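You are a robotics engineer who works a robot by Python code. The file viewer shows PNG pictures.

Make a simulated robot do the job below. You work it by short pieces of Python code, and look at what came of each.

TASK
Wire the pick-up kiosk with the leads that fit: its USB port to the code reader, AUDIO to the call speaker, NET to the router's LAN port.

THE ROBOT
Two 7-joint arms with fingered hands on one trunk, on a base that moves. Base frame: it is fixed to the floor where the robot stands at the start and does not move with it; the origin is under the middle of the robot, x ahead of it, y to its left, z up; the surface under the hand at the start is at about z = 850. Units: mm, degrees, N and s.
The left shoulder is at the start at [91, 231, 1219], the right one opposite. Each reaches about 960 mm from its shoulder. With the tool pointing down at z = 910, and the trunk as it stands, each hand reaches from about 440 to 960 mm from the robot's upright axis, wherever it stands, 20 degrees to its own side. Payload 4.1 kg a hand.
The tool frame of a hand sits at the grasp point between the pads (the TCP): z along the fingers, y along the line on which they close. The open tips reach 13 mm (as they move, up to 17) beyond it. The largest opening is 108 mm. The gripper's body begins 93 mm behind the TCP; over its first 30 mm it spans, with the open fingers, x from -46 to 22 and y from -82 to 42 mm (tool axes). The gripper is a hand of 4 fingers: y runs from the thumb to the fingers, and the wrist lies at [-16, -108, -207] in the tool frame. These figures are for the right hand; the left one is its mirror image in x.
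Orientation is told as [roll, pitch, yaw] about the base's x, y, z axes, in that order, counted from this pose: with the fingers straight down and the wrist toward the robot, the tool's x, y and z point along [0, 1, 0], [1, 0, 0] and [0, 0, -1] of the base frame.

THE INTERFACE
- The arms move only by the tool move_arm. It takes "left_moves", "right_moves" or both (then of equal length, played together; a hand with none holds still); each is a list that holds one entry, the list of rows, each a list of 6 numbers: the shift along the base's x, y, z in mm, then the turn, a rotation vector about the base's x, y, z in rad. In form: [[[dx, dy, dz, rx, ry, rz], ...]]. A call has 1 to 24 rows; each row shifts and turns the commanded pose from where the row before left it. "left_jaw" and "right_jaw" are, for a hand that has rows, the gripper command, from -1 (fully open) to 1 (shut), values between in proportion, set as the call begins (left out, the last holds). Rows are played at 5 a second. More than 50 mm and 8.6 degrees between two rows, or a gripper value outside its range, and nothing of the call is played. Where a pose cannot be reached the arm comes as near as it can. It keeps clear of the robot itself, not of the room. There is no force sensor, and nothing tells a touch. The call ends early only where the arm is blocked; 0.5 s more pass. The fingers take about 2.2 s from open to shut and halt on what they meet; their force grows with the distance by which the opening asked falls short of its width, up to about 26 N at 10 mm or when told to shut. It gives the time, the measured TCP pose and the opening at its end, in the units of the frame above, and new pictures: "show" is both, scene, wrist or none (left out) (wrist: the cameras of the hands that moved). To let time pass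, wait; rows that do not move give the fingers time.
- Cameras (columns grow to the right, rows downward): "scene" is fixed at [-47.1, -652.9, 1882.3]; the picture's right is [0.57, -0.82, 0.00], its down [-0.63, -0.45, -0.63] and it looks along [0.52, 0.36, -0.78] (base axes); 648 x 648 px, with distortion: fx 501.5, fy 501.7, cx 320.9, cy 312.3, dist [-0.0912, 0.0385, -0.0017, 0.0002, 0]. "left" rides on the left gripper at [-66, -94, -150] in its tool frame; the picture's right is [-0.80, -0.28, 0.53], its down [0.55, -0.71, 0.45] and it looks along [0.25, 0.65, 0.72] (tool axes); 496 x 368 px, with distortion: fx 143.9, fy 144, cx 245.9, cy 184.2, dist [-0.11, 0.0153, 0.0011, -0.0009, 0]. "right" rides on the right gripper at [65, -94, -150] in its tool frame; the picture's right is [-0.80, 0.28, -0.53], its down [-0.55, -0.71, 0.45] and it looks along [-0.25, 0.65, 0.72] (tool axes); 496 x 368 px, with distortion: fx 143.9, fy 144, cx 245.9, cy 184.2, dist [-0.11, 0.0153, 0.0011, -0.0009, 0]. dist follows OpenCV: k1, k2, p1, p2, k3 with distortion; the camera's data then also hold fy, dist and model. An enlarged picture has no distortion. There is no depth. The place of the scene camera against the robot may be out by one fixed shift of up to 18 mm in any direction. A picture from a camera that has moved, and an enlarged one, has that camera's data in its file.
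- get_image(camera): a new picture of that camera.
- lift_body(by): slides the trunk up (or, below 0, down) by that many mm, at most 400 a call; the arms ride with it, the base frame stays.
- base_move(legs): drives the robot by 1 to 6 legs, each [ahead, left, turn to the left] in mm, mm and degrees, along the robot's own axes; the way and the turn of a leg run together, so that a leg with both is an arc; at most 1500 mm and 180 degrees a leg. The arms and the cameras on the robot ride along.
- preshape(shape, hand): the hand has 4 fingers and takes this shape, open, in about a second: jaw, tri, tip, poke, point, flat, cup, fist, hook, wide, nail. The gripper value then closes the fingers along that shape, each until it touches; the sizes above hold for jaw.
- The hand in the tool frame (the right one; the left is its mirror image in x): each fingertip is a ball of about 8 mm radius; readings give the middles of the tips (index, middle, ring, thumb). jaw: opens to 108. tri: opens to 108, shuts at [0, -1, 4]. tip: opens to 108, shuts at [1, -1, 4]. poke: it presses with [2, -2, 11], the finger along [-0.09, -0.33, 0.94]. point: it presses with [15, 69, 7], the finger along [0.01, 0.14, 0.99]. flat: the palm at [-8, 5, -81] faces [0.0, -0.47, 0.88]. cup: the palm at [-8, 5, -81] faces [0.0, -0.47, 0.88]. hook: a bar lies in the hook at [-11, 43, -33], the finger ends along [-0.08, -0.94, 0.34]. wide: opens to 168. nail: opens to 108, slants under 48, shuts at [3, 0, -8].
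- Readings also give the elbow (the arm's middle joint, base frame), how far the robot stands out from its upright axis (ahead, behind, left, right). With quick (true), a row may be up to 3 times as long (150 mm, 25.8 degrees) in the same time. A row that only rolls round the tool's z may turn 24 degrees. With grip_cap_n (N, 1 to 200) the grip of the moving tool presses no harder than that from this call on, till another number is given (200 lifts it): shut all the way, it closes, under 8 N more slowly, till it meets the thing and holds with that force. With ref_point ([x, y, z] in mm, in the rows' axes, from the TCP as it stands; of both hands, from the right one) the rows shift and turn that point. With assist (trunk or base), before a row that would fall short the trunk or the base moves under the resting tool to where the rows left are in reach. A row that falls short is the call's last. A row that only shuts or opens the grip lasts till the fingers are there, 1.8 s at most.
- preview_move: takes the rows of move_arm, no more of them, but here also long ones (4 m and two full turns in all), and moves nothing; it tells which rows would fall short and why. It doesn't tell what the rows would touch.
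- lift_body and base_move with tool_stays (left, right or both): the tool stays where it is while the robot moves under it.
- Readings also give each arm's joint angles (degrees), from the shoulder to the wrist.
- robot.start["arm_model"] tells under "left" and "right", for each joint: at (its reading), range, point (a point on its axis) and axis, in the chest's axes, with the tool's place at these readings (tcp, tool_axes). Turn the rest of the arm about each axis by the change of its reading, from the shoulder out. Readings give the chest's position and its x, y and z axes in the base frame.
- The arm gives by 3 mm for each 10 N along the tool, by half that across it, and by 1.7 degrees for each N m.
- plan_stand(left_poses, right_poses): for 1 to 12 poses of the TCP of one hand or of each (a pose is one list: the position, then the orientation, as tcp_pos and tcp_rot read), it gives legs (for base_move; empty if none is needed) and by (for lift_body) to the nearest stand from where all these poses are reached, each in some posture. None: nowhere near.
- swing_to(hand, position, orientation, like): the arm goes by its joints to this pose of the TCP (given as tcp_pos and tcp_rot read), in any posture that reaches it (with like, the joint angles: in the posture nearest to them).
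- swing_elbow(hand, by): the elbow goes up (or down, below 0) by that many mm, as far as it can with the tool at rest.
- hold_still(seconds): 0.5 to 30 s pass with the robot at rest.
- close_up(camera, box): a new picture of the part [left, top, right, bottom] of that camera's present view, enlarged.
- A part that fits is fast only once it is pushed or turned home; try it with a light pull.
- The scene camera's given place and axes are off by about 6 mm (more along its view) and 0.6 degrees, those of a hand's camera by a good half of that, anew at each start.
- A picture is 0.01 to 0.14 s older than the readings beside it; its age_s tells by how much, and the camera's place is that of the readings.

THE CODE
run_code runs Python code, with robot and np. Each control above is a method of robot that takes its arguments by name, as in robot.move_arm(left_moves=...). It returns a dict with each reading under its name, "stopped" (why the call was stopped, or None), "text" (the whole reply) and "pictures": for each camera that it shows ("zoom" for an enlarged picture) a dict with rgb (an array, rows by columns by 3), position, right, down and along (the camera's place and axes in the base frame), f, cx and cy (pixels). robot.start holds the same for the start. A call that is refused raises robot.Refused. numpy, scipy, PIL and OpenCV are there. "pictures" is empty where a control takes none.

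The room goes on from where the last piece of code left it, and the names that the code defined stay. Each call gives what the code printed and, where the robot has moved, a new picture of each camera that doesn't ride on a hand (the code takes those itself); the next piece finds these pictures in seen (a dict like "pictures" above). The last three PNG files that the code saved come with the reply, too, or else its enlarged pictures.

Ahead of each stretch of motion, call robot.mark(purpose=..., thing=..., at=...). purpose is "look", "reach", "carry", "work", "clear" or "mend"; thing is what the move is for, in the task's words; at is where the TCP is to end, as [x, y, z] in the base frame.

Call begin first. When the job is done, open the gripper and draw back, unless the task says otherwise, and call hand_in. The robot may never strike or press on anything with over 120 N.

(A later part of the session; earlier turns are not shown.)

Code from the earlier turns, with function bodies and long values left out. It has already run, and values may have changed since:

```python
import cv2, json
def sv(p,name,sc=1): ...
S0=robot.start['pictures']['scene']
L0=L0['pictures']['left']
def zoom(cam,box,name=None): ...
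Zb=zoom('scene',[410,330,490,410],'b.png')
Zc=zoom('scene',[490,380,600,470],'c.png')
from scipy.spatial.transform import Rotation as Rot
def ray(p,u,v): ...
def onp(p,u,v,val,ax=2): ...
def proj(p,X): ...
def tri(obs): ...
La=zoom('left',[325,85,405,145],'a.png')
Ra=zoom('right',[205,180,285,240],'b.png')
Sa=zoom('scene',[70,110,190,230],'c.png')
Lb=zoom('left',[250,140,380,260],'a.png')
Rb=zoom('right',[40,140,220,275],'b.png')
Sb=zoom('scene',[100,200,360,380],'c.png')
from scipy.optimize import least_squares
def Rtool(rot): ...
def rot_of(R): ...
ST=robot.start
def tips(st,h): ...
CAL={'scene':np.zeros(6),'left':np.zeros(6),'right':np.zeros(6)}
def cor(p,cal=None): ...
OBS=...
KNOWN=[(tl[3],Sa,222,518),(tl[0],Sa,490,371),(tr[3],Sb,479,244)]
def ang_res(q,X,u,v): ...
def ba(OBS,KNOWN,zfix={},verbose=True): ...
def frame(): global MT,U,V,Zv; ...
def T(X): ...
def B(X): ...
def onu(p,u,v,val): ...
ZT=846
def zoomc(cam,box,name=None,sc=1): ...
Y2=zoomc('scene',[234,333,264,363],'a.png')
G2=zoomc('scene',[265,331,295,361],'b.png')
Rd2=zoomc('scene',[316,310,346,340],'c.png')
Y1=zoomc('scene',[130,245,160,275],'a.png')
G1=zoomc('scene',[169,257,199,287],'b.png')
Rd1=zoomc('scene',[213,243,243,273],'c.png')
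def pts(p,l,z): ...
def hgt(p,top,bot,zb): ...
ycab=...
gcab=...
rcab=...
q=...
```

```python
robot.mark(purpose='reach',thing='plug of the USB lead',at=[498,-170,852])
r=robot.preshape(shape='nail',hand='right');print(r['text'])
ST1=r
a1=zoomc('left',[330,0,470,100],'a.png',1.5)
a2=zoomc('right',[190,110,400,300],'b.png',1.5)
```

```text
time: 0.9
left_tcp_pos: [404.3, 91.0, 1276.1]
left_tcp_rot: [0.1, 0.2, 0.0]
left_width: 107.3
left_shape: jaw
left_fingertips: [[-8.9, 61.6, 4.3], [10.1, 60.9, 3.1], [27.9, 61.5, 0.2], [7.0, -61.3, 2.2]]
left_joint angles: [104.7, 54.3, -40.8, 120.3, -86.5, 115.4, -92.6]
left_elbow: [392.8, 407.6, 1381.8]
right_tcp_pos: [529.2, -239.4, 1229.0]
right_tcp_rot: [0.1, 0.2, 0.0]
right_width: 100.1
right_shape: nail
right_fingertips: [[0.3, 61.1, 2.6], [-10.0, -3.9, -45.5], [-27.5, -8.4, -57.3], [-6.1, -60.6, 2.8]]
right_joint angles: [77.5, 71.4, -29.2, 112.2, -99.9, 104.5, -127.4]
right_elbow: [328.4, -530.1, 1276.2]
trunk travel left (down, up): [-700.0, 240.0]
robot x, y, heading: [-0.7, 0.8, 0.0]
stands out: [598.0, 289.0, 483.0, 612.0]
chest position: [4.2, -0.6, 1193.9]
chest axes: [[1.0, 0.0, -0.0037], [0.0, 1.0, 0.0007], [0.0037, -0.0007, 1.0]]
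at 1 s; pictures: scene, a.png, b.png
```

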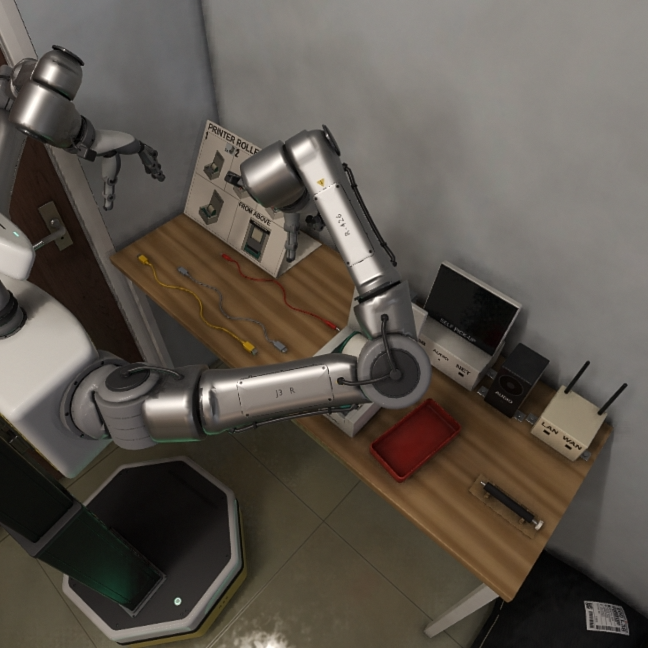

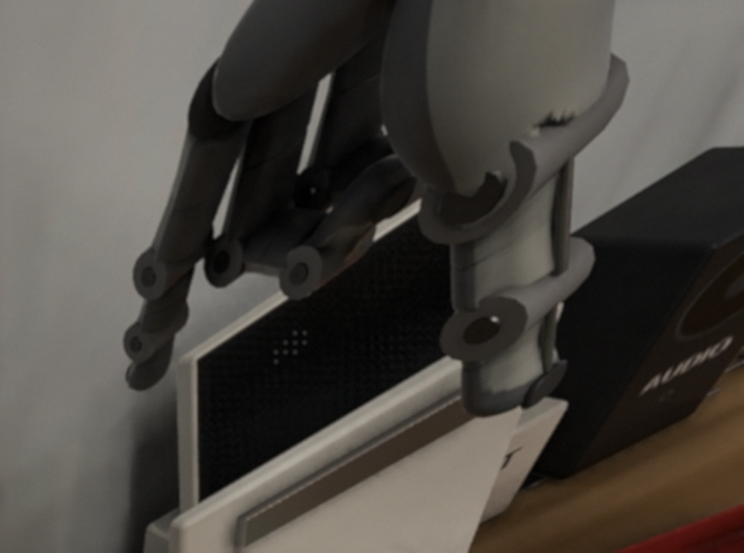

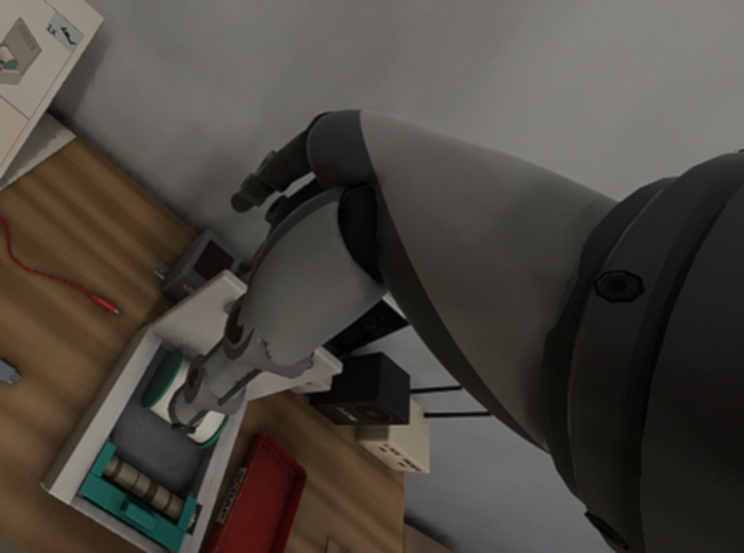

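```python
def pose(st,h): return np.array(st[h+'_tcp_pos'],float),Rtool(st[h+'_tcp_rot'])
def ontool(p,u,v,st,h,val,ax=0):
    t,R=pose(st,h);o,d=ray(cor(p),u,v);o=R.T@(o-t);d=R.T@d
    return o+d*(val-o[ax])/d[ax]
for n,(u,v,x) in dict(iMCP=(215,100,12),iPIP=(150,277,12),iDIP=(137,343,9),itip=(145,376,0),mPIP=(222,262,-2),mDIP=(298,272,-2),rPIP=(312,190,-20),tIP=(480,328,2),tMCP=(470,203,6)).items():
    print(n,ontool(a1,u/1.5,v/1.5,ST1,'right',x))
print(proj(cor(a1),tips(ST1,'right'))*1.5)
print(proj(cor(a2),tips(ST1,'right'))*1.5)
# left hand from scene
for n,(u,v,x) in dict(iMCP=(385,210,-9),iPIP=(455,305,-17),iDIP=(486,351,-17),tIP=(231,471,-2),tMCP=(235,390,-5),tbase=(220,245,-10),cam=(95,240,-66),kn=(345,150,-9),wr=(135,108,16),wr2=(60,35,16)).items():
    print('L',n,ontool(Sa,u,v,ST,'left',x))
s1=zoomc('scene',[220,130,330,280],'a.png')
l1=zoomc('left',[345,45,440,165],'b.png',2)
r1=zoomc('right',[180,195,300,330],'c.png',2)
```

```text
iMCP [ 12.    36.25 -81.05]
iPIP [ 12.   54.7 -35. ]
iDIP [ 9.   61.54 -9.67]
itip [ 0.   65.58  9.94]
mPIP [ -2.    38.34 -30.14]
mDIP [ -2.     8.78 -26.45]
rPIP [-20.    26.27 -38.18]
tIP [  2.   -52.82 -14.19]
tMCP [  6.   -40.66 -46.16]
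[[154.55 359.28]
 [384.88 174.54]
 [487.16  63.54]
 [512.02 372.27]]
[[241.55 204.36]
 [287.84 268.35]
 [336.19 288.86]
 [185.68 406.56]]
L iMCP [ -9.    35.7  -80.79]
L iPIP [-17.    47.72 -37.36]
L iDIP [-17.    55.49 -12.5 ]
L tIP [ -2.   -54.55 -17.63]
L tMCP [ -5.   -43.28 -47.5 ]
L tbase [ -10.    -32.1  -102.28]
L cam [ -66.   -103.06 -162.07]
L kn [  -9.     27.13 -108.89]
L wr [  16.    -29.4  -143.11]
L wr2 [  16.    -45.12 -175.9 ]
at 4 s; pictures: a.png, b.png, c.png
```

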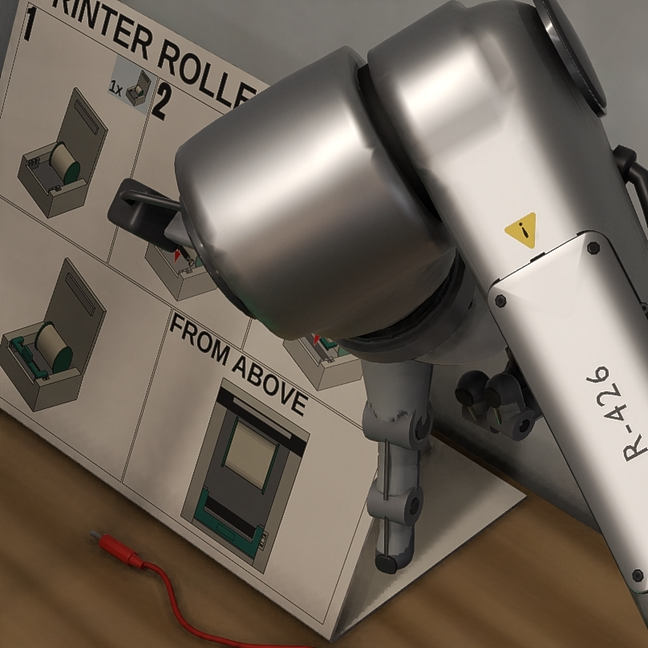

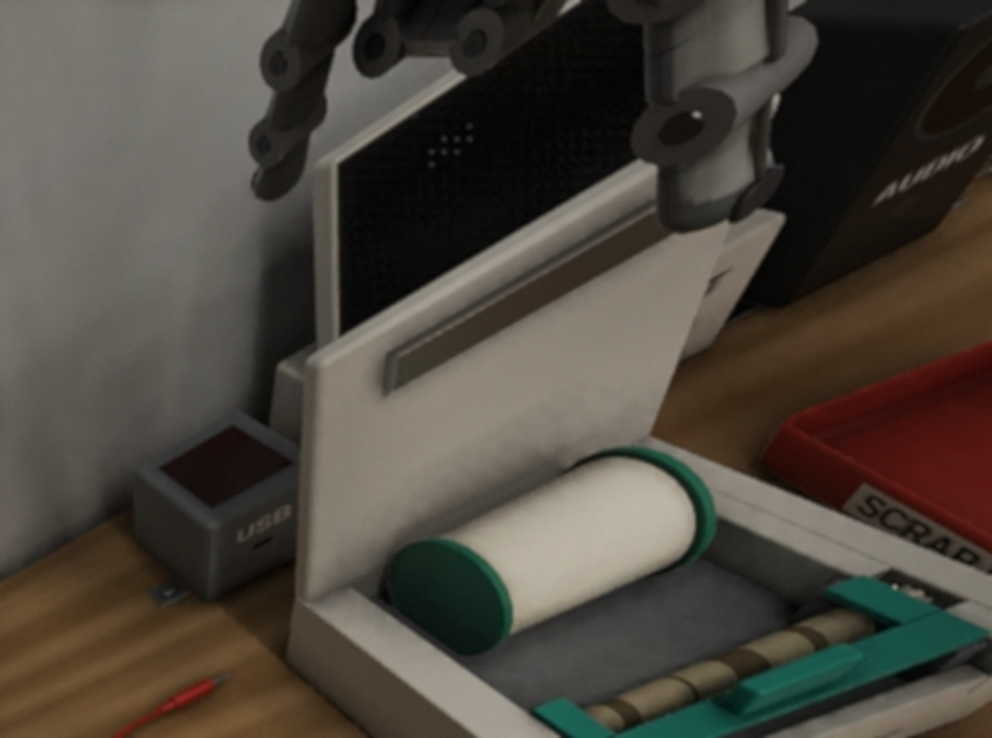

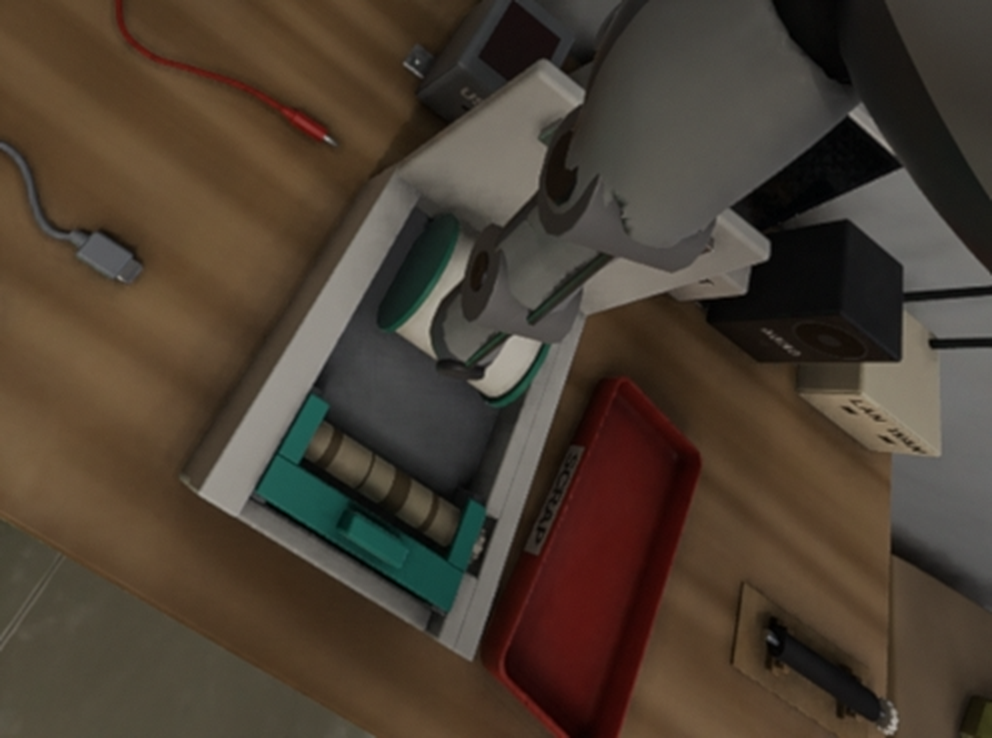

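```python
AM=robot.start['arm_model']
def fk(h,q,full=False):
    m=AM[h];R=np.eye(3);t=np.zeros(3);P_=[];A_=[]
    for i in range(7):
        p=R@np.array(m['point'][i])+t;a=R@np.array(m['axis'][i]);a/=np.linalg.norm(a);P_.append(p);A_.append(a)
        Ri=Rot.from_rotvec(a*np.radians(q[i]-m['at'][i])).as_matrix()
        R=Ri@R;t=Ri@(t-p)+p
    tcp=R@np.array(m['tcp'])+t;Rt=R@np.array(m['tool_axes']).T
    return (tcp,Rt,np.array(P_),np.array(A_)) if full else (tcp,Rt)
def ik(h,pos,R,q0,w=0.02,qn=None):
    rg=np.array(AM[h]['range']);q0=np.clip(q0,rg[:,0]+1e-3,rg[:,1]-1e-3);mid=rg.mean(1);half=(rg[:,1]-rg[:,0])/2
    def f(q):
        t,Rt=fk(h,q)
        return np.concatenate([t-pos,Rot.from_matrix(Rt@R.T).as_rotvec()*300,w*(q-q0),2*((q-mid)/half)**6])
    s=least_squares(f,q0,bounds=(rg[:,0],rg[:,1]));e=s.fun
    return s.x,np.linalg.norm(e[:3]),np.degrees(np.linalg.norm(e[3:6])/300)
def chest(bx,by,hd,z):
    Rc=Rot.from_euler('z',hd,degrees=True).as_matrix();return np.array([bx,by,z])+Rc@np.array([5,0,0]),Rc
# tool orientation from plug direction d (horizontal heading in table frame), side 'A'(index to plug tip)/'B', lean (deg, + = away from plug tip), roll about plug axis
def Rgrasp(h,head,side,lean,roll=0,pitch=0):
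    d=B([np.cos(np.radians(head)),np.sin(np.radians(head)),0])
    sgn=(1 if side=='A' else -1)*(1 if h=='right' else -1)
    x=sgn*d;z=np.array([0,0,-1.]);y=np.cross(z,x);R=np.stack([x,y,z],1)
    lat=np.cross([0,0,1.],d)
    return Rot.from_rotvec(-lat*np.radians(pitch)).as_matrix()@Rot.from_rotvec(d*np.radians(roll)).as_matrix()@Rot.from_rotvec(-lat*np.radians(lean)).as_matrix()@R
print(rot_of(Rgrasp('right',-90,'B',25)),Rgrasp('right',-90,'B',25)[:,2])
OBS.update({'scrTL':[(c0:=zoomc('scene',[420,250,540,370],'a.png'),0,0)]});del OBS['scrTL']
l2=zoomc('left',[350,35,430,95],'b.png',2)
r2=zoomc('right',[245,215,345,295],'c.png',2)
```

```text
[-25.    0.   -7.2] [-0.05 -0.42 -0.91]
at 7 s; pictures: a.png, b.png, c.png
```

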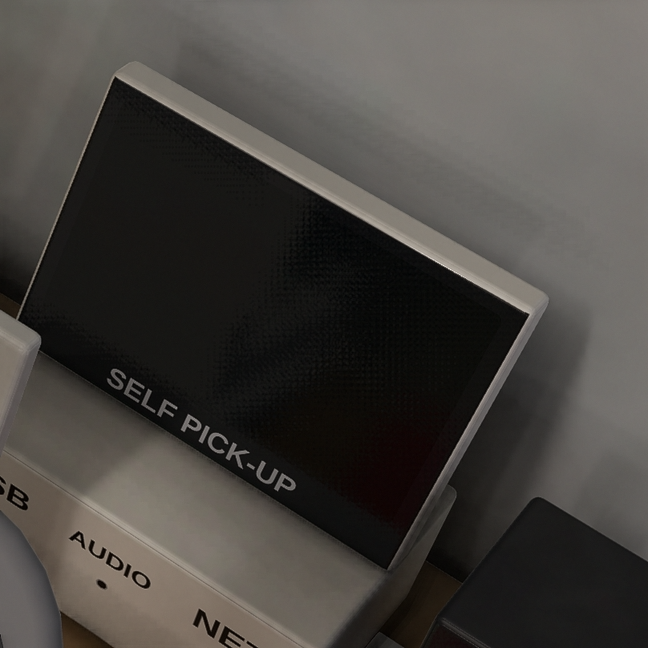

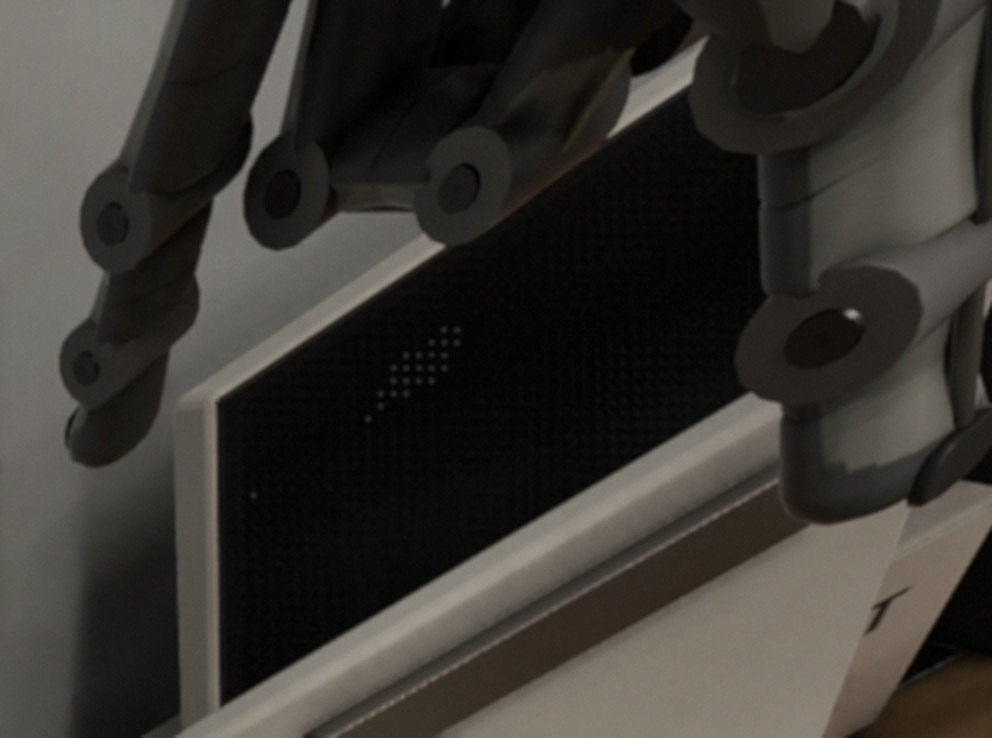

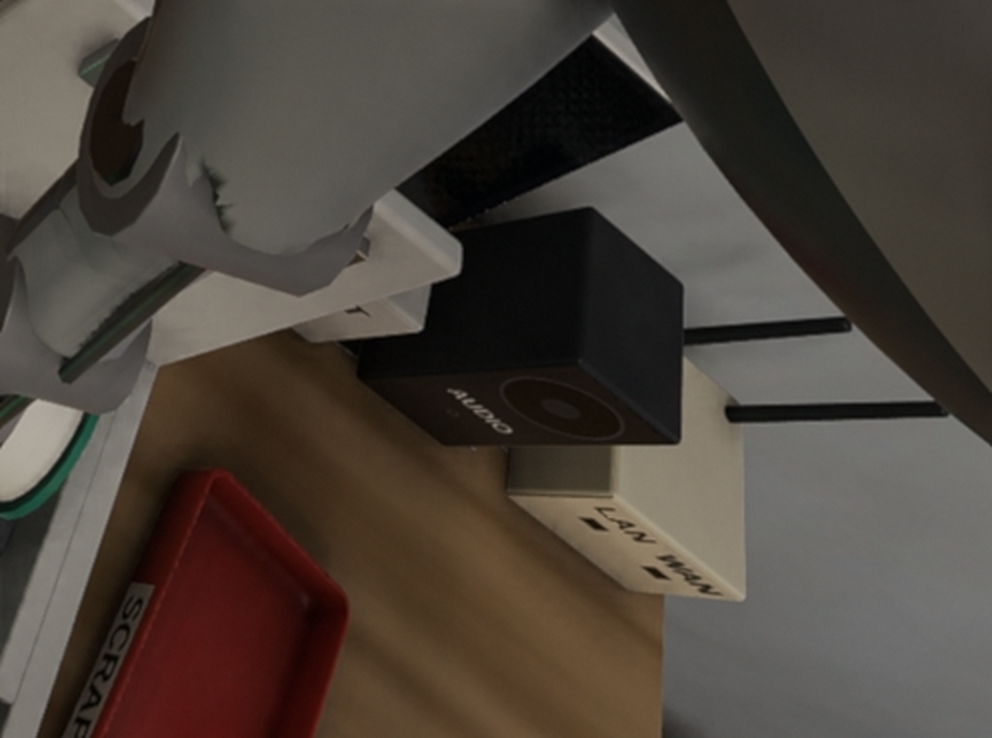

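```python
OBS['scrTL']=[(c0,115,76),(l2,218/2,402/2)]
OBS['scrTR']=[(c0,529,314),(r2,682/2,121/2)]
OBS['lidTR']=[(c0,38,338),(r2,460/2,245/2)]
OBS['LAN']=[(Zc,329,362),(r2,594/2,525/2)]
OBS['WAN']=[(Zc,458,448),(r2,656/2,573/2)]
OBS['spk']=[(Zc,65,185),(r2,454/2,412/2)]
OBS['spkC']=[(Zc,118,94),(r2,562/2,408/2)]
OBS['spkTR']=[(Zc,236,94),(r2,678/2,442/2)]
OBS['spkTL']=[(c0,441,620),(r2,581/2,362/2)]
OBS['rtTL']=[(Zc,297,275),(r2,612/2,496/2)]
OBS['rtTR']=[(Zc,567,455),(r2,744/2,599/2)]
OBS['kTR']=[(Zb,557,346),(r2,423/2,330/2),(l1,783/2,214/2)]
OBS['rdUSB']=[(La,187,275),(Ra,176,229)]
del OBS['rdUSB']
OBS['signC']=[(Sb,443,294),(Lb,176,121),(Rb,343,110)]
P=ba(OBS,KNOWN,verbose=False);print(CAL)
for n in P: print(n,T(P[n]),tri([(cor(p),u,v) for p,u,v in OBS[n]])[1])
print('scr bottom',pts(c0,[(390,569),(456,490)],928))
```

```text
{'scene': array([ 8.53,  8.53, -6.22,  0.04,  0.59,  0.21]), 'left': array([-1.64,  0.46, -1.71, -0.04,  0.05, -0.05]), 'right': array([-2.9 ,  2.68, -0.03, -0.1 , -0.19, -0.06])}
y2 [458.43 -53.08 857.48] [0.5, 1.7, 1.8]
g2 [ 513.79 -105.58  852.23] [0.3, 1.3, 1.5]
g1 [513.58 281.59 854.19] [1.3, 1.1, 0.4]
r1 [632.35 229.35 856.32] [0.5, 1.1, 1.5]
r2 [ 649.38 -160.15  853.59] [0.7, 1.4, 2.0]
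r2tip [ 652.37 -188.29  850.03] [0.8, 0.8, 0.3]
signC [675.64  68.44 846.24] [3.0, 2.3, 0.7]
signB [863.13  62.06 851.37] [1.3, 1.3]
lidTL [ 669.64 -227.39 1078.91] [0.5, 0.5]
lidBL [ 638.04 -223.26  917.83] [1.3, 1.9, 1.1]
rdBolt [ 761.27 -206.93  841.16] [0.6, 0.6]
rdFTL [ 728.17 -220.1   929.34] [1.5, 1.5]
rdFBL [ 731.03 -221.48  843.15] [0.7, 0.7]
rdWinFL [ 743.89 -229.65  930.07] [0.4, 0.4]
rdWinBL [ 812.92 -231.9   928.86] [0.3, 0.3]
rdWinBR [ 810.2  -286.48  932.45] [0.1, 0.1]
lidTR [ 665.42 -401.75 1086.92] [0.4, 0.4]
signTL [ 816.99  471.08 1116.9 ] [1.8, 1.8]
signBL [681.61 494.06 843.57] [0.3, 0.3]
signTR [ 827.36   67.13 1106.99] [0.2, 0.2]
LAN [ 718.29 -723.61  889.2 ] [0.2, 0.2]
scrTL [ 817.66 -340.5  1075.65] [1.0, 1.0]
scrTR [ 815.11 -537.14 1075.69] [1.3, 1.3]
WAN [ 717.98 -775.87  889.31] [0.2, 0.2]
spk [ 719.81 -609.28  888.81] [0.5, 0.5]
spkC [ 720.51 -609.09  958.8 ] [0.2, 0.2]
spkTR [ 721.59 -644.01  996.69] [0.4, 0.4]
spkTL [ 722.81 -574.09  997.36] [0.1, 0.1]
rtTL [ 721.53 -696.55  921.34] [0.4, 0.4]
rtTR [ 719.46 -803.22  922.35] [0.2, 0.2]
kTR [ 722.42 -536.88  931.78] [0.9, 1.6, 1.7]
scr bottom [[ 785.76 -537.11  928.  ]
 [ 843.61 -537.75  928.  ]]
at 7 s; pictures: none, as the robot has not moved
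```

```python
def cap(a,b,r,n=None,name=''):
    a=np.array(a,float);b=np.array(b,float);r=np.broadcast_to(r,2)
    n=n or max(2,int(np.linalg.norm(b-a)/(0.5*min(r)))+1)
    return [(name,a+(b-a)*s,r[0]+(r[1]-r[0])*s) for s in np.linspace(0,1,n)]
def handmodel(op=15):
    g=op/2+8
    H=cap((1,g,3),(2,g+6,-12),8,name='idx')+cap((2,g+6,-12),(4,g+15,-36),9.5,name='idxP')+cap((4,g+15,-36),(9,36,-81),(10,12),name='idxK')
    H+=cap((-10,37,-81),(-10,38,-30),10,name='mid')+cap((-10,38,-30),(-10,9,-26),9,name='mid')+cap((-10,9,-26),(-10,-4,-45),8.5,name='mid')
    H+=cap((-28,33,-83),(-28,26,-38),10,name='ring')+cap((-28,26,-38),(-28,0,-38),9,name='ring')+cap((-28,0,-38),(-27.5,-8,-57),8.5,name='ring')
    H+=cap((1,-g,3),(0,-g-6,-15),(8,10),name='th')+cap((0,-g-6,-15),(0,-g-14,-46),(10,14),name='thP')+cap((2,-g-14,-55),(2,-32,-98),(18,21),name='thB')
    for x0,x1 in ((7,2),(-10,-16),(-27,-31)): H+=cap((x0,28,-95),(x1,-38,-125),(14,17),name='palm')
    H+=cap((-16,-50,-130),(-16,-66,-150),36,name='flange')+cap((-16,-88,-180),(-16,-112,-211),50,name='wrist')
    H+=cap((68,-99,-157),(70,-104,-163),19,name='cam')+cap((60,-100,-160),(20,-80,-160),10,name='camarm')
    return H
def box(c0,c1): 
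    c0=np.array(c0,float);c1=np.array(c1,float);return ((c0+c1)/2,np.eye(3),np.abs(c1-c0)/2)
def slab(pb,pt,v0,v1,th):
    pb=np.array([pb[0],0,pb[1]],float);pt=np.array([pt[0],0,pt[1]],float);a=pt-pb;L=np.linalg.norm(a);a/=L
    n=np.cross([0,1,0],a);c=(pb+pt)/2+n*th/2;c[1]=(v0+v1)/2
    return (c,np.stack([n,[0,1,0],a],1),np.array([th/2,abs(v1-v0)/2,L/2]))
UF=724;ZT=848
def world():
    return dict(table=box((392,-840,800),(875,496,ZT)),prn=box((445,-402,ZT),(645,-222,920)),lid=slab((636,918),(665,1085),-402,-224,9),
     kiosk=box((UF,-538,ZT),(843,-338,930)),screen=slab((783,930),(815,1077),-538,-338,12),reader=box((UF,-298,ZT),(820,-220,930)),
     spk=box((UF,-646,ZT),(795,-573,997)),router=box((UF,-806,ZT),(835,-697,923)),tray=box((424,-580,ZT),(628,-450,875)),sign=slab((676,848),(827,1110),66,496,6),wall=box((880,-1500,0),(900,900,2500)),roller=box((510,-810,ZT),(565,-660,880)))
W=world()
def sdf(b,X):
    c,R,hs=b;q=np.abs((X-c)@R)-hs
    return np.linalg.norm(np.maximum(q,0),axis=-1)+np.minimum(q.max(-1),0)
def hand_pts(h,pos,R,op=15):
    H=handmodel(op);C=np.array([c for n,c,r in H]);C=C*([-1,1,1] if h=='left' else 1)
    return [n for n,c,r in H],T(pos+C@R.T),np.array([r for n,c,r in H])
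def clear(h,pos,R,op=15,lim=30,arm=None):
    N,X,rr=hand_pts(h,pos,R,op);out=[]
    if arm is not None:
        A=cap(arm[0],arm[1],50,name='fore');N=N+[a[0] for a in A];X=np.vstack([X,T([a[1] for a in A])]);rr=np.concatenate([rr,[a[2] for a in A]])
    for k,b in W.items():
        d=sdf(b,X)-rr;i=d.argmin()
        if d[i]<lim: out.append(f'{k}:{N[i]}={d[i]:.0f}')
    return out
PORT=dict(NET=(UF,-500,885),AUD=(UF,-438,885),USB=(UF,-376,885),RD=(UF,-259,885),SPK=(UF,-610,885),LAN=(UF,-725,885))
def at(port,back,R): return B(np.array(PORT[port])-[back,0,0])-3*R[:,2]
for h,port,side,leans,roll in [('left','NET','B',(25,30,35,40,45,50),0),('right','LAN','B',(15,20,25,30,40),0),('right','NET','B',(20,25,30),0),('right','SPK','B',(25,30,35,40),0),('left','USB','A',(0,-4,-8,-12),0),('right','RD','A',(0,-4,-8,-12),0)]:
    for le in leans:
        R=Rgrasp(h,0,side,le,roll);g=22 if side=='A' else 18
        print(h,port,le,'pre',clear(h,at(port,g+14,R),R,lim=20),'home',clear(h,at(port,g,R),R,lim=20))
```

```text
left NET 25 pre ['lid:wrist=-18', 'kiosk:ring=14'] home ['lid:wrist=-30', 'kiosk:ring=1']
left NET 30 pre ['lid:wrist=-5', 'kiosk:ring=19'] home ['lid:wrist=-18', 'kiosk:ring=5']
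left NET 35 pre ['lid:wrist=8'] home ['lid:wrist=-6', 'kiosk:ring=9']
left NET 40 pre ['lid:wrist=19'] home ['lid:wrist=6', 'kiosk:idx=11']
left NET 45 pre ['prn:cam=11'] home ['prn:cam=11', 'lid:flange=16', 'kiosk:idx=11']
left NET 50 pre ['prn:cam=-3'] home ['prn:cam=-3', 'kiosk:th=11']
right LAN 15 pre ['router:ring=8'] home ['router:ring=-1']
right LAN 20 pre ['router:ring=12'] home ['router:ring=2']
right LAN 25 pre ['router:ring=16'] home ['router:ring=5']
right LAN 30 pre [] home ['router:ring=8']
right LAN 40 pre [] home ['router:idx=11']
right NET 20 pre ['kiosk:ring=10'] home ['kiosk:ring=-3']
right NET 25 pre ['kiosk:ring=14'] home ['kiosk:ring=1']
right NET 30 pre ['kiosk:ring=19'] home ['kiosk:ring=5']
right SPK 25 pre ['spk:ring=14'] home ['spk:ring=-0']
right SPK 30 pre ['spk:ring=18'] home ['spk:ring=4']
right SPK 35 pre [] home ['spk:ring=9']
right SPK 40 pre [] home ['spk:idx=11']
left USB 0 pre ['prn:ring=6', 'lid:palm=-18', 'kiosk:thB=18'] home ['prn:ring=20', 'lid:palm=-5', 'kiosk:thB=6', 'screen:cam=17']
left USB -4 pre ['prn:ring=10', 'lid:palm=-11', 'kiosk:thB=15', 'screen:cam=19'] home ['lid:palm=3', 'kiosk:thB=2', 'screen:cam=5']
left USB -8 pre ['prn:ring=13', 'lid:palm=-3', 'kiosk:thB=11', 'screen:cam=7'] home ['lid:palm=11', 'kiosk:thB=-1', 'screen:cam=-7']
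left USB -12 pre ['prn:ring=16', 'lid:palm=6', 'kiosk:thB=7', 'screen:cam=-5'] home ['lid:palm=19', 'kiosk:thB=-4', 'screen:cam=-19']
right RD 0 pre ['prn:ring=6', 'lid:palm=-20', 'reader:thB=18'] home ['prn:ring=20', 'lid:flange=-8', 'reader:thB=6']
right RD -4 pre ['prn:ring=10', 'lid:flange=-12', 'reader:thB=15'] home ['lid:flange=-0', 'reader:thB=2']
right RD -8 pre ['prn:ring=13', 'lid:flange=-5', 'reader:thB=11'] home ['lid:flange=8', 'reader:thB=-1']
right RD -12 pre ['prn:ring=16', 'lid:flange=4', 'reader:thB=7'] home ['lid:flange=17', 'reader:thB=-4']
at 7 s; pictures: none, as the robot has not moved
```

```python
X,e=tri([(cor(S0),56,226),(cor(L0),392/2,592/2)]);print('door plate',X,T(X),e)
X,e=tri([(cor(S0),36,247),(cor(L0),418/2,672/2)]);print('door handle end?',X,T(X),e)
print('floor/wall',T(onp(cor(S0),170,365,0)),T(onp(cor(L0),575/2,545/2,0)),T(onp(cor(L0),620/2,730/2,0)))
for n,(u,v) in dict(leg=(432,632),bag1=(480,640),bag2=(497,600),bag3=(545,548),bag4=(640,620)).items(): print(n,T(onp(cor(S0),u,v,0)),T(onp(cor(S0),u,v,200)))
CUR={}
def upd(r):
    global ST
    ST=r;return r
ST=ST1
def cpose(h): return pose(ST,h)
def rows_between(p0,R0_,p1,R1,n,ease=False):
    w=Rot.from_matrix(R1@R0_.T).as_rotvec();return [list((p1-p0)/n)+list(w/n) for i in range(n)]
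def armsim(h,pos,R,q0=None,base=None):
    cp,Rc=(np.array(ST['chest position']),np.array(ST['chest axes']).T) if base is None else chest(*base)
    q0=np.array(ST[h+'_joint angles']) if q0 is None else q0
    q,ep,er=ik(h,Rc.T@(pos-cp),Rc.T@R,q0);_,_,Pj,_=fk(h,q,True)
    return q,ep,er,cp+Rc@Pj[3],cp+Rc@Pj[5]
RL=Rgrasp('left',89.5,'B',42);RR=Rgrasp('right',-90.5,'B',30)
pL=B([464,398,858]);pR=B([458.5,-50,858])
for h,p,R in (('left',pL,RL),('right',pR,RR)):
    q,ep,er,el,wr=armsim(h,p,R);print(h,rot_of(R),q,ep,er,T(el),T(wr))
r=robot.preview_move(left_moves=[rows_between(*cpose('left'),pL,RL,10)],right_moves=[rows_between(*cpose('right'),pR,RR,10)]);print(r['text'])
```

```text
door plate [385.01 508.22 995.15] [318.28 552.47 995.15] [3.2, 3.2]
door handle end? [ 270.19  382.03 1076.27] [ 220.18  412.88 1076.27] [5.7, 5.7]
floor/wall [504.21 647.51   0.  ] [372.74 513.65   0.  ] [-260.84  545.51    0.  ]
leg [ 421.5  -821.31    0.  ] [ 380.22 -804.92  200.  ]
bag1 [ 504.91 -953.33    0.  ] [ 454.76 -922.9   200.  ]
bag2 [ 645.3  -934.78    0.  ] [ 580.23 -906.33  200.  ]
bag3 [ 907.85 -981.27    0.  ] [ 814.87 -947.87  200.  ]
bag4 [  906.47 -1335.1      0.  ] [  813.64 -1264.09   200.  ]
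left [42.   0.  -7.7] [  84.41   60.43 -109.15  127.21 -150.49   91.39 -102.71] 0.014377347810350058 0.004815724775191705 [ 325.79  520.09 1246.43] [ 354.7   272.49 1022.62]
right [-30.   -0.   -7.7] [  93.32   24.87 -104.46  115.57 -119.75  101.43  -68.73] 0.01004438945606625 0.003231142521145102 [ 502.12 -186.4  1236.17] [ 351.13   40.39 1045.37]
every row is in reach
left fingertips at the last pose, as now bent (base frame): [[567.0, 324.0, 849.0], [569.0, 338.0, 862.0], [572.0, 349.0, 877.0], [448.0, 351.0, 861.0]]
right fingertips at the last pose, as now bent (base frame): [[506.0, -114.0, 857.0], [444.0, -89.0, 908.0], [438.0, -98.0, 925.0], [384.0, -105.0, 861.0]]
at 9 s; pictures: scene
```

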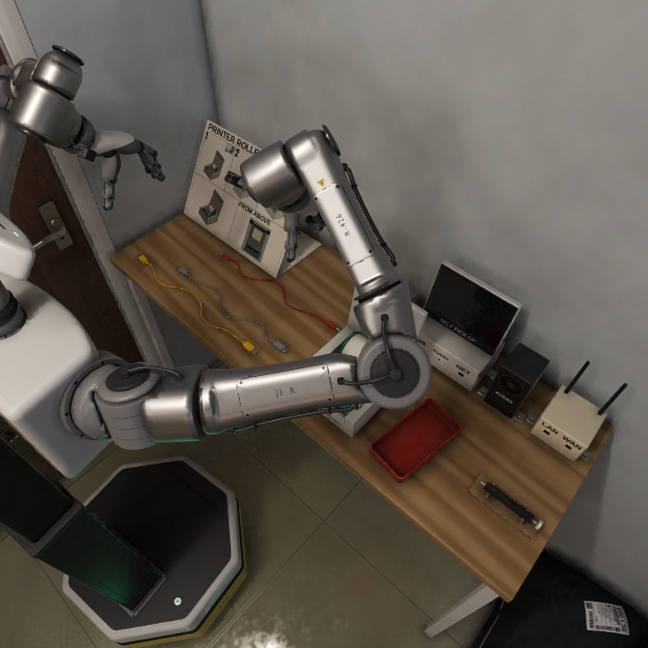

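```python
def swivels(h,pos,R,base,N=40):
    cp,Rc=chest(*base);p=Rc.T@(pos-cp);Rr=Rc.T@R
    rg=np.array(AM[h]['range']);out=[];rng=np.random.default_rng(0)
    for k in range(N):
        q0=rng.uniform(rg[:,0],rg[:,1])
        def f(q):
            t,Rt=fk(h,q);return np.concatenate([t-p,Rot.from_matrix(Rt@Rr.T).as_rotvec()*300])
        s=least_squares(f,q0,bounds=(rg[:,0],rg[:,1]),max_nfev=60)
        if s.cost<0.5:
            _,_,Pj,_=fk(h,s.x,True);out.append((s.x,T(cp+Rc@Pj[3])))
    return sorted(out,key=lambda a:a[1][2])
for base in [(0,0,0,1194),(-20,-130,-7,1194)]:
    print(base)
    for h,p,R in (('left',pL,RL),('right',pR,RR)):
        for q,el in swivels(h,p,R,base,16): print('  ',h,q.round(0),el.round(0))
```

```text
(0, 0, 0, 1194)
   left [  3.  -6.  -8. 124. -37. -83. -26.] [ 99. 212. 816.]
   left [  60.   65.  -79.  129. -158.   99. -122.] [ 265.  567. 1157.]
   left [ 108.   36. -145.  125. -142.   75.  -70.] [ 407.  359. 1341.]
   right [ -0. -22. -35. 113. -64. -98.   5.] [105. -63. 848.]
   right [  82.   30. -107.  135.   52. -114.  125.] [ 502. -241. 1169.]
   right [  86.   27.  -97.  116. -125.  109.  -74.] [ 504. -213. 1197.]
   right [  94.   24. -106.  116. -119.  100.  -68.] [ 502. -180. 1244.]
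   right [ 106.   18. -118.  115. -111.   86.  -61.] [ 483. -123. 1303.]
   right [ 114.   14. -134.  135.   63.  -77.  145.] [ 460.  -89. 1344.]
(-20, -130, -7, 1194)
   left [  58.   91.  -88.  126. -160.   74. -120.] [ 198.  471. 1244.]
   right [  86.    5.  -99.  111.   58. -113.  115.] [ 456. -268. 1153.]
   right [  88.    4.  -89.   91. -127.  110.  -86.] [ 454. -252. 1167.]
   right [  90.    5. -101.  111.   61. -109.  118.] [ 457. -259. 1176.]
   right [  92.    3.  -94.   90. -121.  105.  -83.] [ 453. -239. 1194.]
   right [ 107.   -1. -108.   88. -105.   89.  -76.] [ 429. -191. 1271.]
   right [ 120.   -5. -121.  112.   81.  -74.  129.] [ 391. -149. 1330.]
   right [ 143.  -21. -132.  111.   96.  -44.  130.] [ 268.  -51. 1366.]
at 9 s; pictures: none, as the robot has not moved
```

```python
def relto(p,R,base):
    # pose as it would look from the present stand if the robot stood at base=(x,y,heading)
    x0,y0,h0=ST['robot x, y, heading'];Ra=Rot.from_euler('z',h0,degrees=True).as_matrix()@Rot.from_euler('z',-base[2],degrees=True).as_matrix()
    return Ra@(p-[base[0],base[1],0])+[x0,y0,0],Ra@R
def prev(base,**kw):
    a={}
    for h,l in kw.items():
        p0,R0_=cpose(h);rows=[]
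        for p,R in l:
            if base is not None: p,R=relto(p,R,base)
            rows+=rows_between(p0,R0_,p,R,3);p0,R0_=p,R
        a[h+'_moves']=[rows]
    print(robot.preview_move(**a)['text'])
b1=(*B([0,-130,0])[:2],-7.2)
prev(b1,left=[(pL+[0,0,80],RL),(pL,RL)],right=[(pR+[0,0,80],RR),(pR,RR)])
b2=(*B([30,-610,0])[:2],-7.2)
RLi=Rgrasp('left',0,'B',42);RRi=Rgrasp('right',0,'B',30)
prev(b2,left=[(at('NET',100,RLi)+[0,0,150],RLi),(at('NET',18,RLi),RLi)],right=[(at('LAN',100,RRi)+[0,0,150],RRi),(at('LAN',18,RRi),RRi)])
for h,p,R in (('left',at('NET',18,RLi),RLi),('right',at('LAN',18,RRi),RRi)):
    for q,el in swivels(h,p,R,(*b2,1194),12): print('  ',h,q.round(0),el.round(0))
```

```text
every row is in reach
left fingertips at the last pose, as now bent (base frame): [[521.0, 524.0, 849.0], [522.0, 538.0, 862.0], [523.0, 549.0, 877.0], [400.0, 536.0, 861.0]]
right fingertips at the last pose, as now bent (base frame): [[516.0, 81.0, 856.0], [451.0, 99.0, 908.0], [447.0, 89.0, 925.0], [394.0, 76.0, 861.0]]
right hand would fall short: row 3 (row 3: joint 7 at its end (1 is at the shoulder); short by 79.0 mm and 31.0 degrees; another posture of the arm reaches the last pose; with assist the robot looks for a place from which the rows are in reach)
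left fingertips at the last pose, as now bent (base frame): [[666.0, 49.0, 878.0], [680.0, 49.0, 891.0], [691.0, 48.0, 906.0], [677.0, 171.0, 890.0]]
right fingertips at the last pose, as now bent (base frame): [[672.0, -52.0, 886.0], [655.0, -117.0, 937.0], [664.0, -121.0, 954.0], [678.0, -174.0, 891.0]]
   left [  32.   33.  -20.   95. -120.   60.  105.] [ 334. -196.  938.]
   left [ 32.  36. -35. 114.  44. -58. -48.] [ 329. -183.  942.]
   left [  34.   37.  -26.   95. -118.   55.  108.] [ 342. -176.  959.]
   left [  79.   57.  -96.   95. -110.   11.  147.] [ 429. -145. 1217.]
   left [ 110.  -23.  139.   98.  -38.  -85. -172.] [ 417. -623. 1231.]
   right [ 41.  42. -41. 109.  59. -60. -42.] [  366. -1056.   998.]
   right [ 50.  49. -51.  88. -96.  46. 116.] [  391. -1078.  1066.]
   right [ 106.  -23.  132.   91.  -46.  -87. -156.] [ 423. -602. 1219.]
   right [  86.   56. -115.   94.  -30.    6.   79.] [  438. -1059.  1247.]
   right [ 106.   44. -130.   92. -143.   -7. -148.] [ 464. -963. 1343.]
   right [ 107.   44. -131.   91. -139.   -9. -152.] [ 465. -960. 1345.]
at 11 s; pictures: scene
```

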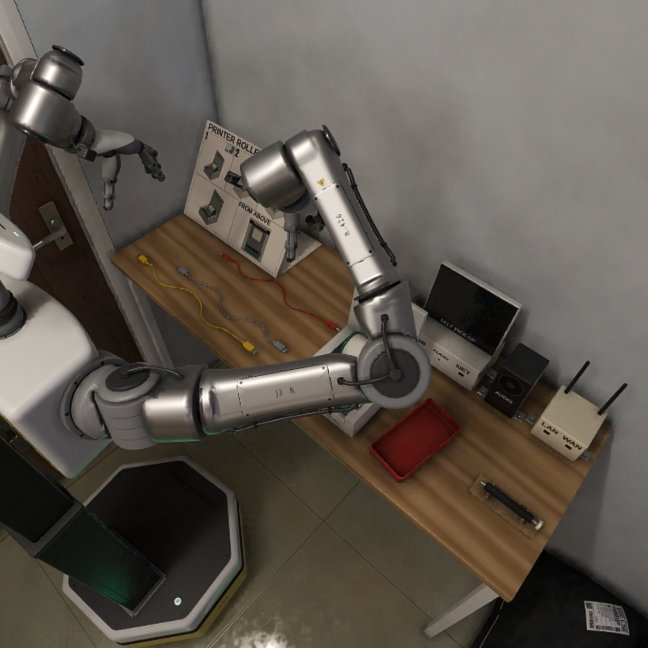

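```python
AMn={h:{k:np.array(v,float) for k,v in AM[h].items() if k!='slides'} for h in AM}
for h in AMn: AMn[h]['axis']/=np.linalg.norm(AMn[h]['axis'],axis=1)[:,None]
def rod(a,th):
    K=np.array([[0,-a[2],a[1]],[a[2],0,-a[0]],[-a[1],a[0],0]]);return np.eye(3)+np.sin(th)*K+(1-np.cos(th))*K@K
def fk(h,q,full=False):
    m=AMn[h];R=np.eye(3);t=np.zeros(3);P_=np.zeros((7,3));A_=np.zeros((7,3))
    for i in range(7):
        p=R@m['point'][i]+t;a=R@m['axis'][i];P_[i]=p;A_[i]=a
        Ri=rod(a,np.radians(q[i]-m['at'][i]));R=Ri@R;t=Ri@(t-p)+p
    tcp=R@m['tcp']+t;Rt=R@m['tool_axes'].T
    return (tcp,Rt,P_,A_) if full else (tcp,Rt)
def ikf(h,p,R,q,it=30,null=0.0):
    rg=AMn[h]['range'];q=np.array(q,float);mid=rg.mean(1);half=(rg[:,1]-rg[:,0])/2
    for k in range(it):
        t,Rt,P_,A_=fk(h,q,True);e=np.concatenate([p-t,cv2.Rodrigues(R@Rt.T)[0].ravel()*300])
        J=np.vstack([np.cross(A_,t-P_).T,A_.T*300])
        s=(q-mid)/half;Wt=1/(1+30*s**12)
        Jp=(Wt[:,None]*J.T)@np.linalg.inv((J*Wt)@J.T+25*np.eye(6))
        dq=Jp@e+(np.eye(7)-Jp@J)@(-null*s**7*(k<it-8))
        dq=np.degrees(dq);m=np.abs(dq).max();dq*=min(1,15/max(m,1e-9))
        q=np.clip(q+dq,rg[:,0],rg[:,1])
        if np.linalg.norm(e)<0.05 and (null==0 or k>=it-8): break
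    return q,np.linalg.norm(e)
def margin(h,q): rg=AMn[h]['range'];return np.minimum(q-rg[:,0],rg[:,1]-q).min()
def sols(h,pos,R,base,N=60,show=True):
    cp,Rc=chest(*base);p=Rc.T@(pos-cp);Rr=Rc.T@R;rg=AMn[h]['range'];rng=np.random.default_rng(1);out=[]
    for k in range(N):
        q,e=ikf(h,p,Rr,rng.uniform(rg[:,0],rg[:,1]),it=60)
        if e<0.5 and q[2]<60 and all(np.abs(q-o[0]).max()>14 for o in out): out.append((q,T(cp+Rc@fk(h,q,True)[2][3])))
    out.sort(key=lambda a:(a[0][5]>0,a[1][2]))
    if show:
        for q,el in out: print('  ',h,q.round(0),el.round(0),'m',margin(h,q).round(0))
    return out
def track(h,q,way,n=8,null=0.1,show=True):
    # way: list of (pos,R,base)
    res=[]
    for (p0,R0_,b0),(p1,R1,b1_) in zip(way[:-1],way[1:]):
        w=Rot.from_matrix(R1@R0_.T).as_rotvec();worst=0;mm=99
        for s in np.linspace(0,1,n+1)[1:]:
            cp,Rc=chest(*(np.array(b0)*(1-s)+np.array(b1_)*s));p=p0*(1-s)+p1*s;R=Rot.from_rotvec(w*s).as_matrix()@R0_
            q,e=ikf(h,Rc.T@(p-cp),Rc.T@R,q,it=20,null=null);worst=max(worst,e);mm=min(mm,margin(h,q))
        el=T(cp+Rc@fk(h,q,True)[2][3]);res.append((q,worst,mm,el))
        if show: print('  ',h,q.round(0),'err',round(worst,1),'margin',round(mm),el.round(0))
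    return res
B1=(*b1,1194);B2=(*b2,1194)
print('pick');sols('left',pL,RL,B1);sols('right',pR,RR,B1)
print('ins');sols('left',at('NET',18,RLi),RLi,B2);_=sols('right',at('LAN',18,RRi),RRi,B2)
```

```text
pick
   left [  9.  -5.  27. 126. -19. -78. -48.] [159.  88. 821.] m 18.0
   left [ -3.  18.   7. 127. -14. -83. -19.] [ 81. 233. 831.] m 17.0
   left [ 20. -15.  42. 126. -21. -75. -65.] [216.  21. 848.] m 8.0
   left [ -8.  39.  -6. 127.  -8. -84.   5.] [ 53. 349. 894.] m 17.0
   left [ -7.  61. -20. 129.  -3. -83.  30.] [ 62. 440. 998.] m 15.0
   left [  7.  83. -47. 130.   1. -79.  56.] [ 115.  486. 1128.] m 14.0
   left [ 36.  92. -85. 131.   1. -76.  72.] [ 164.  484. 1204.] m 13.0
   left [  53.   92. -105.  131.   -0.  -75.   78.] [ 185.  478. 1230.] m 13.0
   left [  79.   89. -137.  130.   -2.  -73.   89.] [ 224.  461. 1271.] m 10.0
   left [  -5.   67.   -3.  126. -164.   81. -162.] [  79.  464. 1044.] m 0.0
   left [  13.   86.  -32.  126. -160.   78. -139.] [ 136.  488. 1160.] m 4.0
   left [  68.   91. -100.  127. -160.   73. -115.] [ 216.  465. 1260.] m 4.0
   left [ 102.   74. -147.  126. -161.   69.  -90.] [ 315.  394. 1333.] m 0.0
   right [  19.  -23.  -53.   90.  -49. -114.   29.] [ 186. -192.  872.] m 0.0
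   right [  84.    5.  -98.  111.   56. -115.  115.] [ 458. -271. 1142.] m 0.0
   right [ 104.    2. -110.  112.   71.  -94.  125.] [ 445. -214. 1256.] m 21.0
   right [ 147.  -23. -132.  111.   99.  -40.  130.] [ 252.  -38. 1365.] m 0.0
   right [  86.    4.  -88.   92. -129.  112.  -87.] [ 457. -255. 1157.] m 3.0
   right [ 100.    1. -101.   90. -113.   97.  -79.] [ 447. -215. 1235.] m 18.0
   right [ 144.  -23. -139.   89.  -60.   43.  -82.] [ 267.  -43. 1356.] m 0.0
ins
   left [ 25.  -1.  -3. 111.  31. -88. -81.] [ 295. -392.  861.] m 22.0
   left [ 27.  25. -24. 113.  42. -69. -58.] [ 313. -239.  898.] m 31.0
   left [  34.  -23.   21.  108.   14.  -99. -105.] [ 304. -530.  905.] m 0.0
   left [ 50.  54. -68. 113.  38. -34. -20.] [ 375. -117. 1075.] m 31.0
   left [ 66.  58. -91. 111.  20. -21.   8.] [ 402. -118. 1153.] m 33.0
   left [  78.   58. -108.  104.  -10.  -13.   45.] [ 422. -136. 1207.] m 39.0
   left [  87.   55. -118.   97.  -49.   -8.   92.] [ 439. -161. 1248.] m 29.0
   left [  97.   51. -128.   95.  -72.  -12.  123.] [ 454. -200. 1293.] m 19.0
   left [  28.  -10.   24.   99. -151.   93.   70.] [ 300. -438.  870.] m 13.0
   left [  28.   22.   -8.   96. -127.   70.   97.] [ 319. -251.  897.] m 37.0
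   left [  33.  -22.   40.  102. -163.   99.   56.] [ 305. -513.  897.] m 1.0
   left [  55.   54.  -63.   95. -107.   29.  126.] [ 391. -122. 1102.] m 46.0
   left [  81.   57.  -98.   95. -112.   10.  150.] [ 432. -149. 1226.] m 22.0
   left [  87.   55. -105.   97. -128.    8.  172.] [ 442. -167. 1257.] m 0.0
   left [  91.   54. -109.  100. -146.    9. -167.] [ 447. -180. 1276.] m 5.0
   left [  95.   52. -113.  103. -164.   12. -145.] [ 452. -194. 1293.] m 0.0
   left [ 105.   46. -128.  110.  161.   21. -102.] [ 463. -244. 1336.] m 3.0
   left [ 112.   36. -144.  112.  144.   33.  -75.] [ 471. -315. 1367.] m 3.0
   right [ 31.   6.  -5. 106.  40. -94. -69.] [ 333. -865.  884.] m 21.0
   right [ 32.  21. -18. 108.  50. -82. -57.] [ 341. -955.  909.] m 33.0
   right [  38.  -17.   19.  103.   18. -107.  -92.] [ 338. -723.  913.] m 6.0
   right [ 55.  54. -64. 110.  62. -41. -30.] [  392. -1093.  1095.] m 34.0
   right [ 75.  58. -95. 110.  55. -20. -11.] [  419. -1086.  1199.] m 34.0
   right [  84.   57. -110.  107.   38.  -10.   10.] [  431. -1070.  1239.] m 37.0
   right [  88.   56. -118.  100.    1.   -1.   49.] [  438. -1058.  1255.] m 29.0
   right [ 105.   46. -126.   96. -164.   -3. -129.] [ 462. -973. 1340.] m 0.0
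   right [ 106.   45. -129.   93. -148.   -6. -144.] [ 464. -966. 1342.] m 16.0
   right [ 111.   37. -145.   88. -111.  -20. -172.] [ 470. -917. 1362.] m 0.0
   right [  34.   -7.   27.   93. -154.  102.   77.] [ 337. -791.  892.] m 10.0
   right [  33.   16.   -0.   89. -130.   85.   98.] [ 346. -931.  905.] m 30.0
   right [ 58.  53. -63.  88. -89.  38. 116.] [  403. -1086.  1109.] m 56.0
   right [ 77.  57. -97.  89. -64.  17. 107.] [  429. -1074.  1208.] m 50.0
   right [  85.   56. -113.   93.  -37.    7.   85.] [  437. -1061.  1243.] m 34.0
   right [  87.   56. -117.   97.  -17.    3.   66.] [  438. -1057.  1253.] m 30.0
   right [ 106.   46. -127.  103.  163.    4.  -95.] [ 461. -973. 1343.] m 1.0
   right [ 108.   44. -133.  107.  140.   11.  -70.] [ 462. -956. 1355.] m 14.0
   right [ 111.   40. -140.  108.  129.   17.  -56.] [ 465. -931. 1367.] m 7.0
at 11 s; pictures: none, as the robot has not moved
```

```python
B1=(*B([0,-200,0])[:2],-7.2,1194)
sols('left',pL,RL,B1,40);sols('right',pR,RR,B1,40)
W['lwall']=box((-600,540,0),(900,600,2500))
def swingsim(h,q0,q1,base,op=100):
    cp,Rc=chest(*base)
    for s in np.linspace(0,1,11):
        q=np.array(q0)*(1-s)+np.array(q1)*s;t,R,Pj,_=fk(h,q,True);p=cp+Rc@t
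        print('  ',round(s,1),T(p).round(0),'el',T(cp+Rc@Pj[3]).round(0),'wr',T(cp+Rc@Pj[5]).round(0),clear(h,p,Rc@R,op,lim=60,arm=(cp+Rc@Pj[3],cp+Rc@Pj[5])))
cp,Rc=chest(*B1)
qL,e=ikf('left',Rc.T@(pL+[0,0,80]-cp),Rc.T@RL,[53,92,-100,131,0,-75,78],60);print(qL,e)
qR,e=ikf('right',Rc.T@(pR+[0,0,80]-cp),Rc.T@RR,[104,2,-110,112,71,-94,125],60);print(qR,e)
swingsim('left',ST['left_joint angles'],qL,B1);swingsim('right',ST['right_joint angles'],qR,B1)
prev(B1[:3],right=[(pR+[0,0,80],RR),(pR,RR)])
```

```text
left [  9.   4.  33. 121. -10. -78. -49.] [164.  80. 823.] m 23.0
   left [ 32. -10.  60. 121. -15. -76. -79.] [281. -20. 874.] m 13.0
   left [-10.  40.   4. 122.  -1. -76.  -1.] [ 39. 288. 903.] m 22.0
   left [ -7.  85. -32. 123.   2. -66.  52.] [  75.  421. 1142.] m 21.0
   left [ 38.  98. -89. 124.  -2. -62.  75.] [ 140.  417. 1240.] m 20.0
   left [  51.   98. -105.  123.   -3.  -61.   79.] [ 152.  413. 1253.] m 21.0
   left [  79.   96. -137.  122.   -5.  -60.   87.] [ 181.  402. 1281.] m 10.0
   left [ -13.   65.    9.  118. -160.   71. -172.] [  41.  390. 1039.] m 0.0
   left [   3.   91.  -24.  118. -158.   64. -140.] [ 106.  423. 1190.] m 6.0
   right [  86.   -4.  -96.   98.   58. -114.  110.] [ 436. -279. 1137.] m 1.0
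   right [ 105.   -7. -107.   99.   75.  -94.  119.] [ 420. -233. 1242.] m 16.0
   right [  85.   -6.  -83.   78. -133.  113.  -94.] [ 432. -269. 1139.] m 2.0
   right [ 102.   -8.  -99.   76. -111.   97.  -84.] [ 420. -231. 1224.] m 15.0
   right [ 136.  -23. -133.   75.  -62.   57.  -87.] [ 292. -119. 1331.] m 0.0
[ 55.49 107.01 -99.48 131.     6.73 -60.73  68.66] 0.00040979856581004883
[ 114.     -1.75 -101.49  103.83   82.01  -94.84  117.11] 0.0003733331600253701
   0.0 [ 399. -108. 1279.] el [ 392.  207. 1384.] wr [ 289.  -92. 1486.] []
   0.1 [ 385. -140. 1242.] el [ 382.  242. 1360.] wr [ 325.  -70. 1457.] []
   0.2 [ 375. -169. 1228.] el [ 366.  275. 1337.] wr [ 358.  -45. 1426.] []
   0.3 [ 386. -189. 1234.] el [ 344.  305. 1317.] wr [ 386.  -16. 1392.] []
   0.4 [ 427. -189. 1244.] el [ 318.  333. 1300.] wr [ 409.   16. 1354.] []
   0.5 [ 494. -159. 1240.] el [ 288.  356. 1287.] wr [ 426.   53. 1313.] []
   0.6 [ 566.  -90. 1209.] el [ 255.  376. 1279.] wr [ 434.   93. 1270.] []
   0.7 [ 616.   13. 1149.] el [ 220.  392. 1275.] wr [ 432.  136. 1226.] []
   0.8 [ 622.  141. 1071.] el [ 184.  403. 1276.] wr [ 419.  182. 1181.] []
   0.9 [570. 276. 994.] el [ 147.  409. 1283.] wr [ 394.  228. 1140.] []
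   1.0 [464. 398. 938.] el [ 112.  410. 1295.] wr [ 355.  273. 1103.] []
   0.0 [ 524. -437. 1235.] el [ 328. -729. 1278.] wr [ 414. -453. 1441.] []
   0.1 [ 479. -279. 1249.] el [ 368. -693. 1276.] wr [ 424. -408. 1436.] []
   0.2 [ 415. -161. 1309.] el [ 402. -651. 1277.] wr [ 432. -359. 1433.] []
   0.3 [ 384.  -81. 1385.] el [ 429. -604. 1281.] wr [ 440. -305. 1427.] []
   0.4 [ 404.  -15. 1431.] el [ 450. -554. 1287.] wr [ 445. -245. 1415.] []
   0.5 [ 451.   53. 1414.] el [ 462. -501. 1294.] wr [ 445. -180. 1394.] []
   0.6 [ 490.  111. 1331.] el [ 467. -447. 1300.] wr [ 437. -115. 1361.] []
   0.7 [ 502.  137. 1208.] el [ 464. -393. 1307.] wr [ 421.  -55. 1316.] []
   0.8 [ 493.  115. 1081.] el [ 454. -340. 1311.] wr [ 399.   -6. 1259.] []
   0.9 [475.  46. 983.] el [ 437. -289. 1313.] wr [ 375.   27. 1194.] []
   1.0 [458. -50. 938.] el [ 414. -242. 1311.] wr [ 351.   40. 1125.] []
right hand would fall short: row 2, 3, 4, 5, 6 (row 2: the arm would meet the other arm; short by 51.0 mm and 4.0 degrees; another posture of the arm reaches the last pose; with assist the robot looks for a place from which the rows are in reach)
right fingertips at the last pose, as now bent (base frame): [[516.0, 152.0, 856.0], [451.0, 169.0, 908.0], [447.0, 159.0, 925.0], [394.0, 146.0, 861.0]]
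at 13 s; pictures: scene
```

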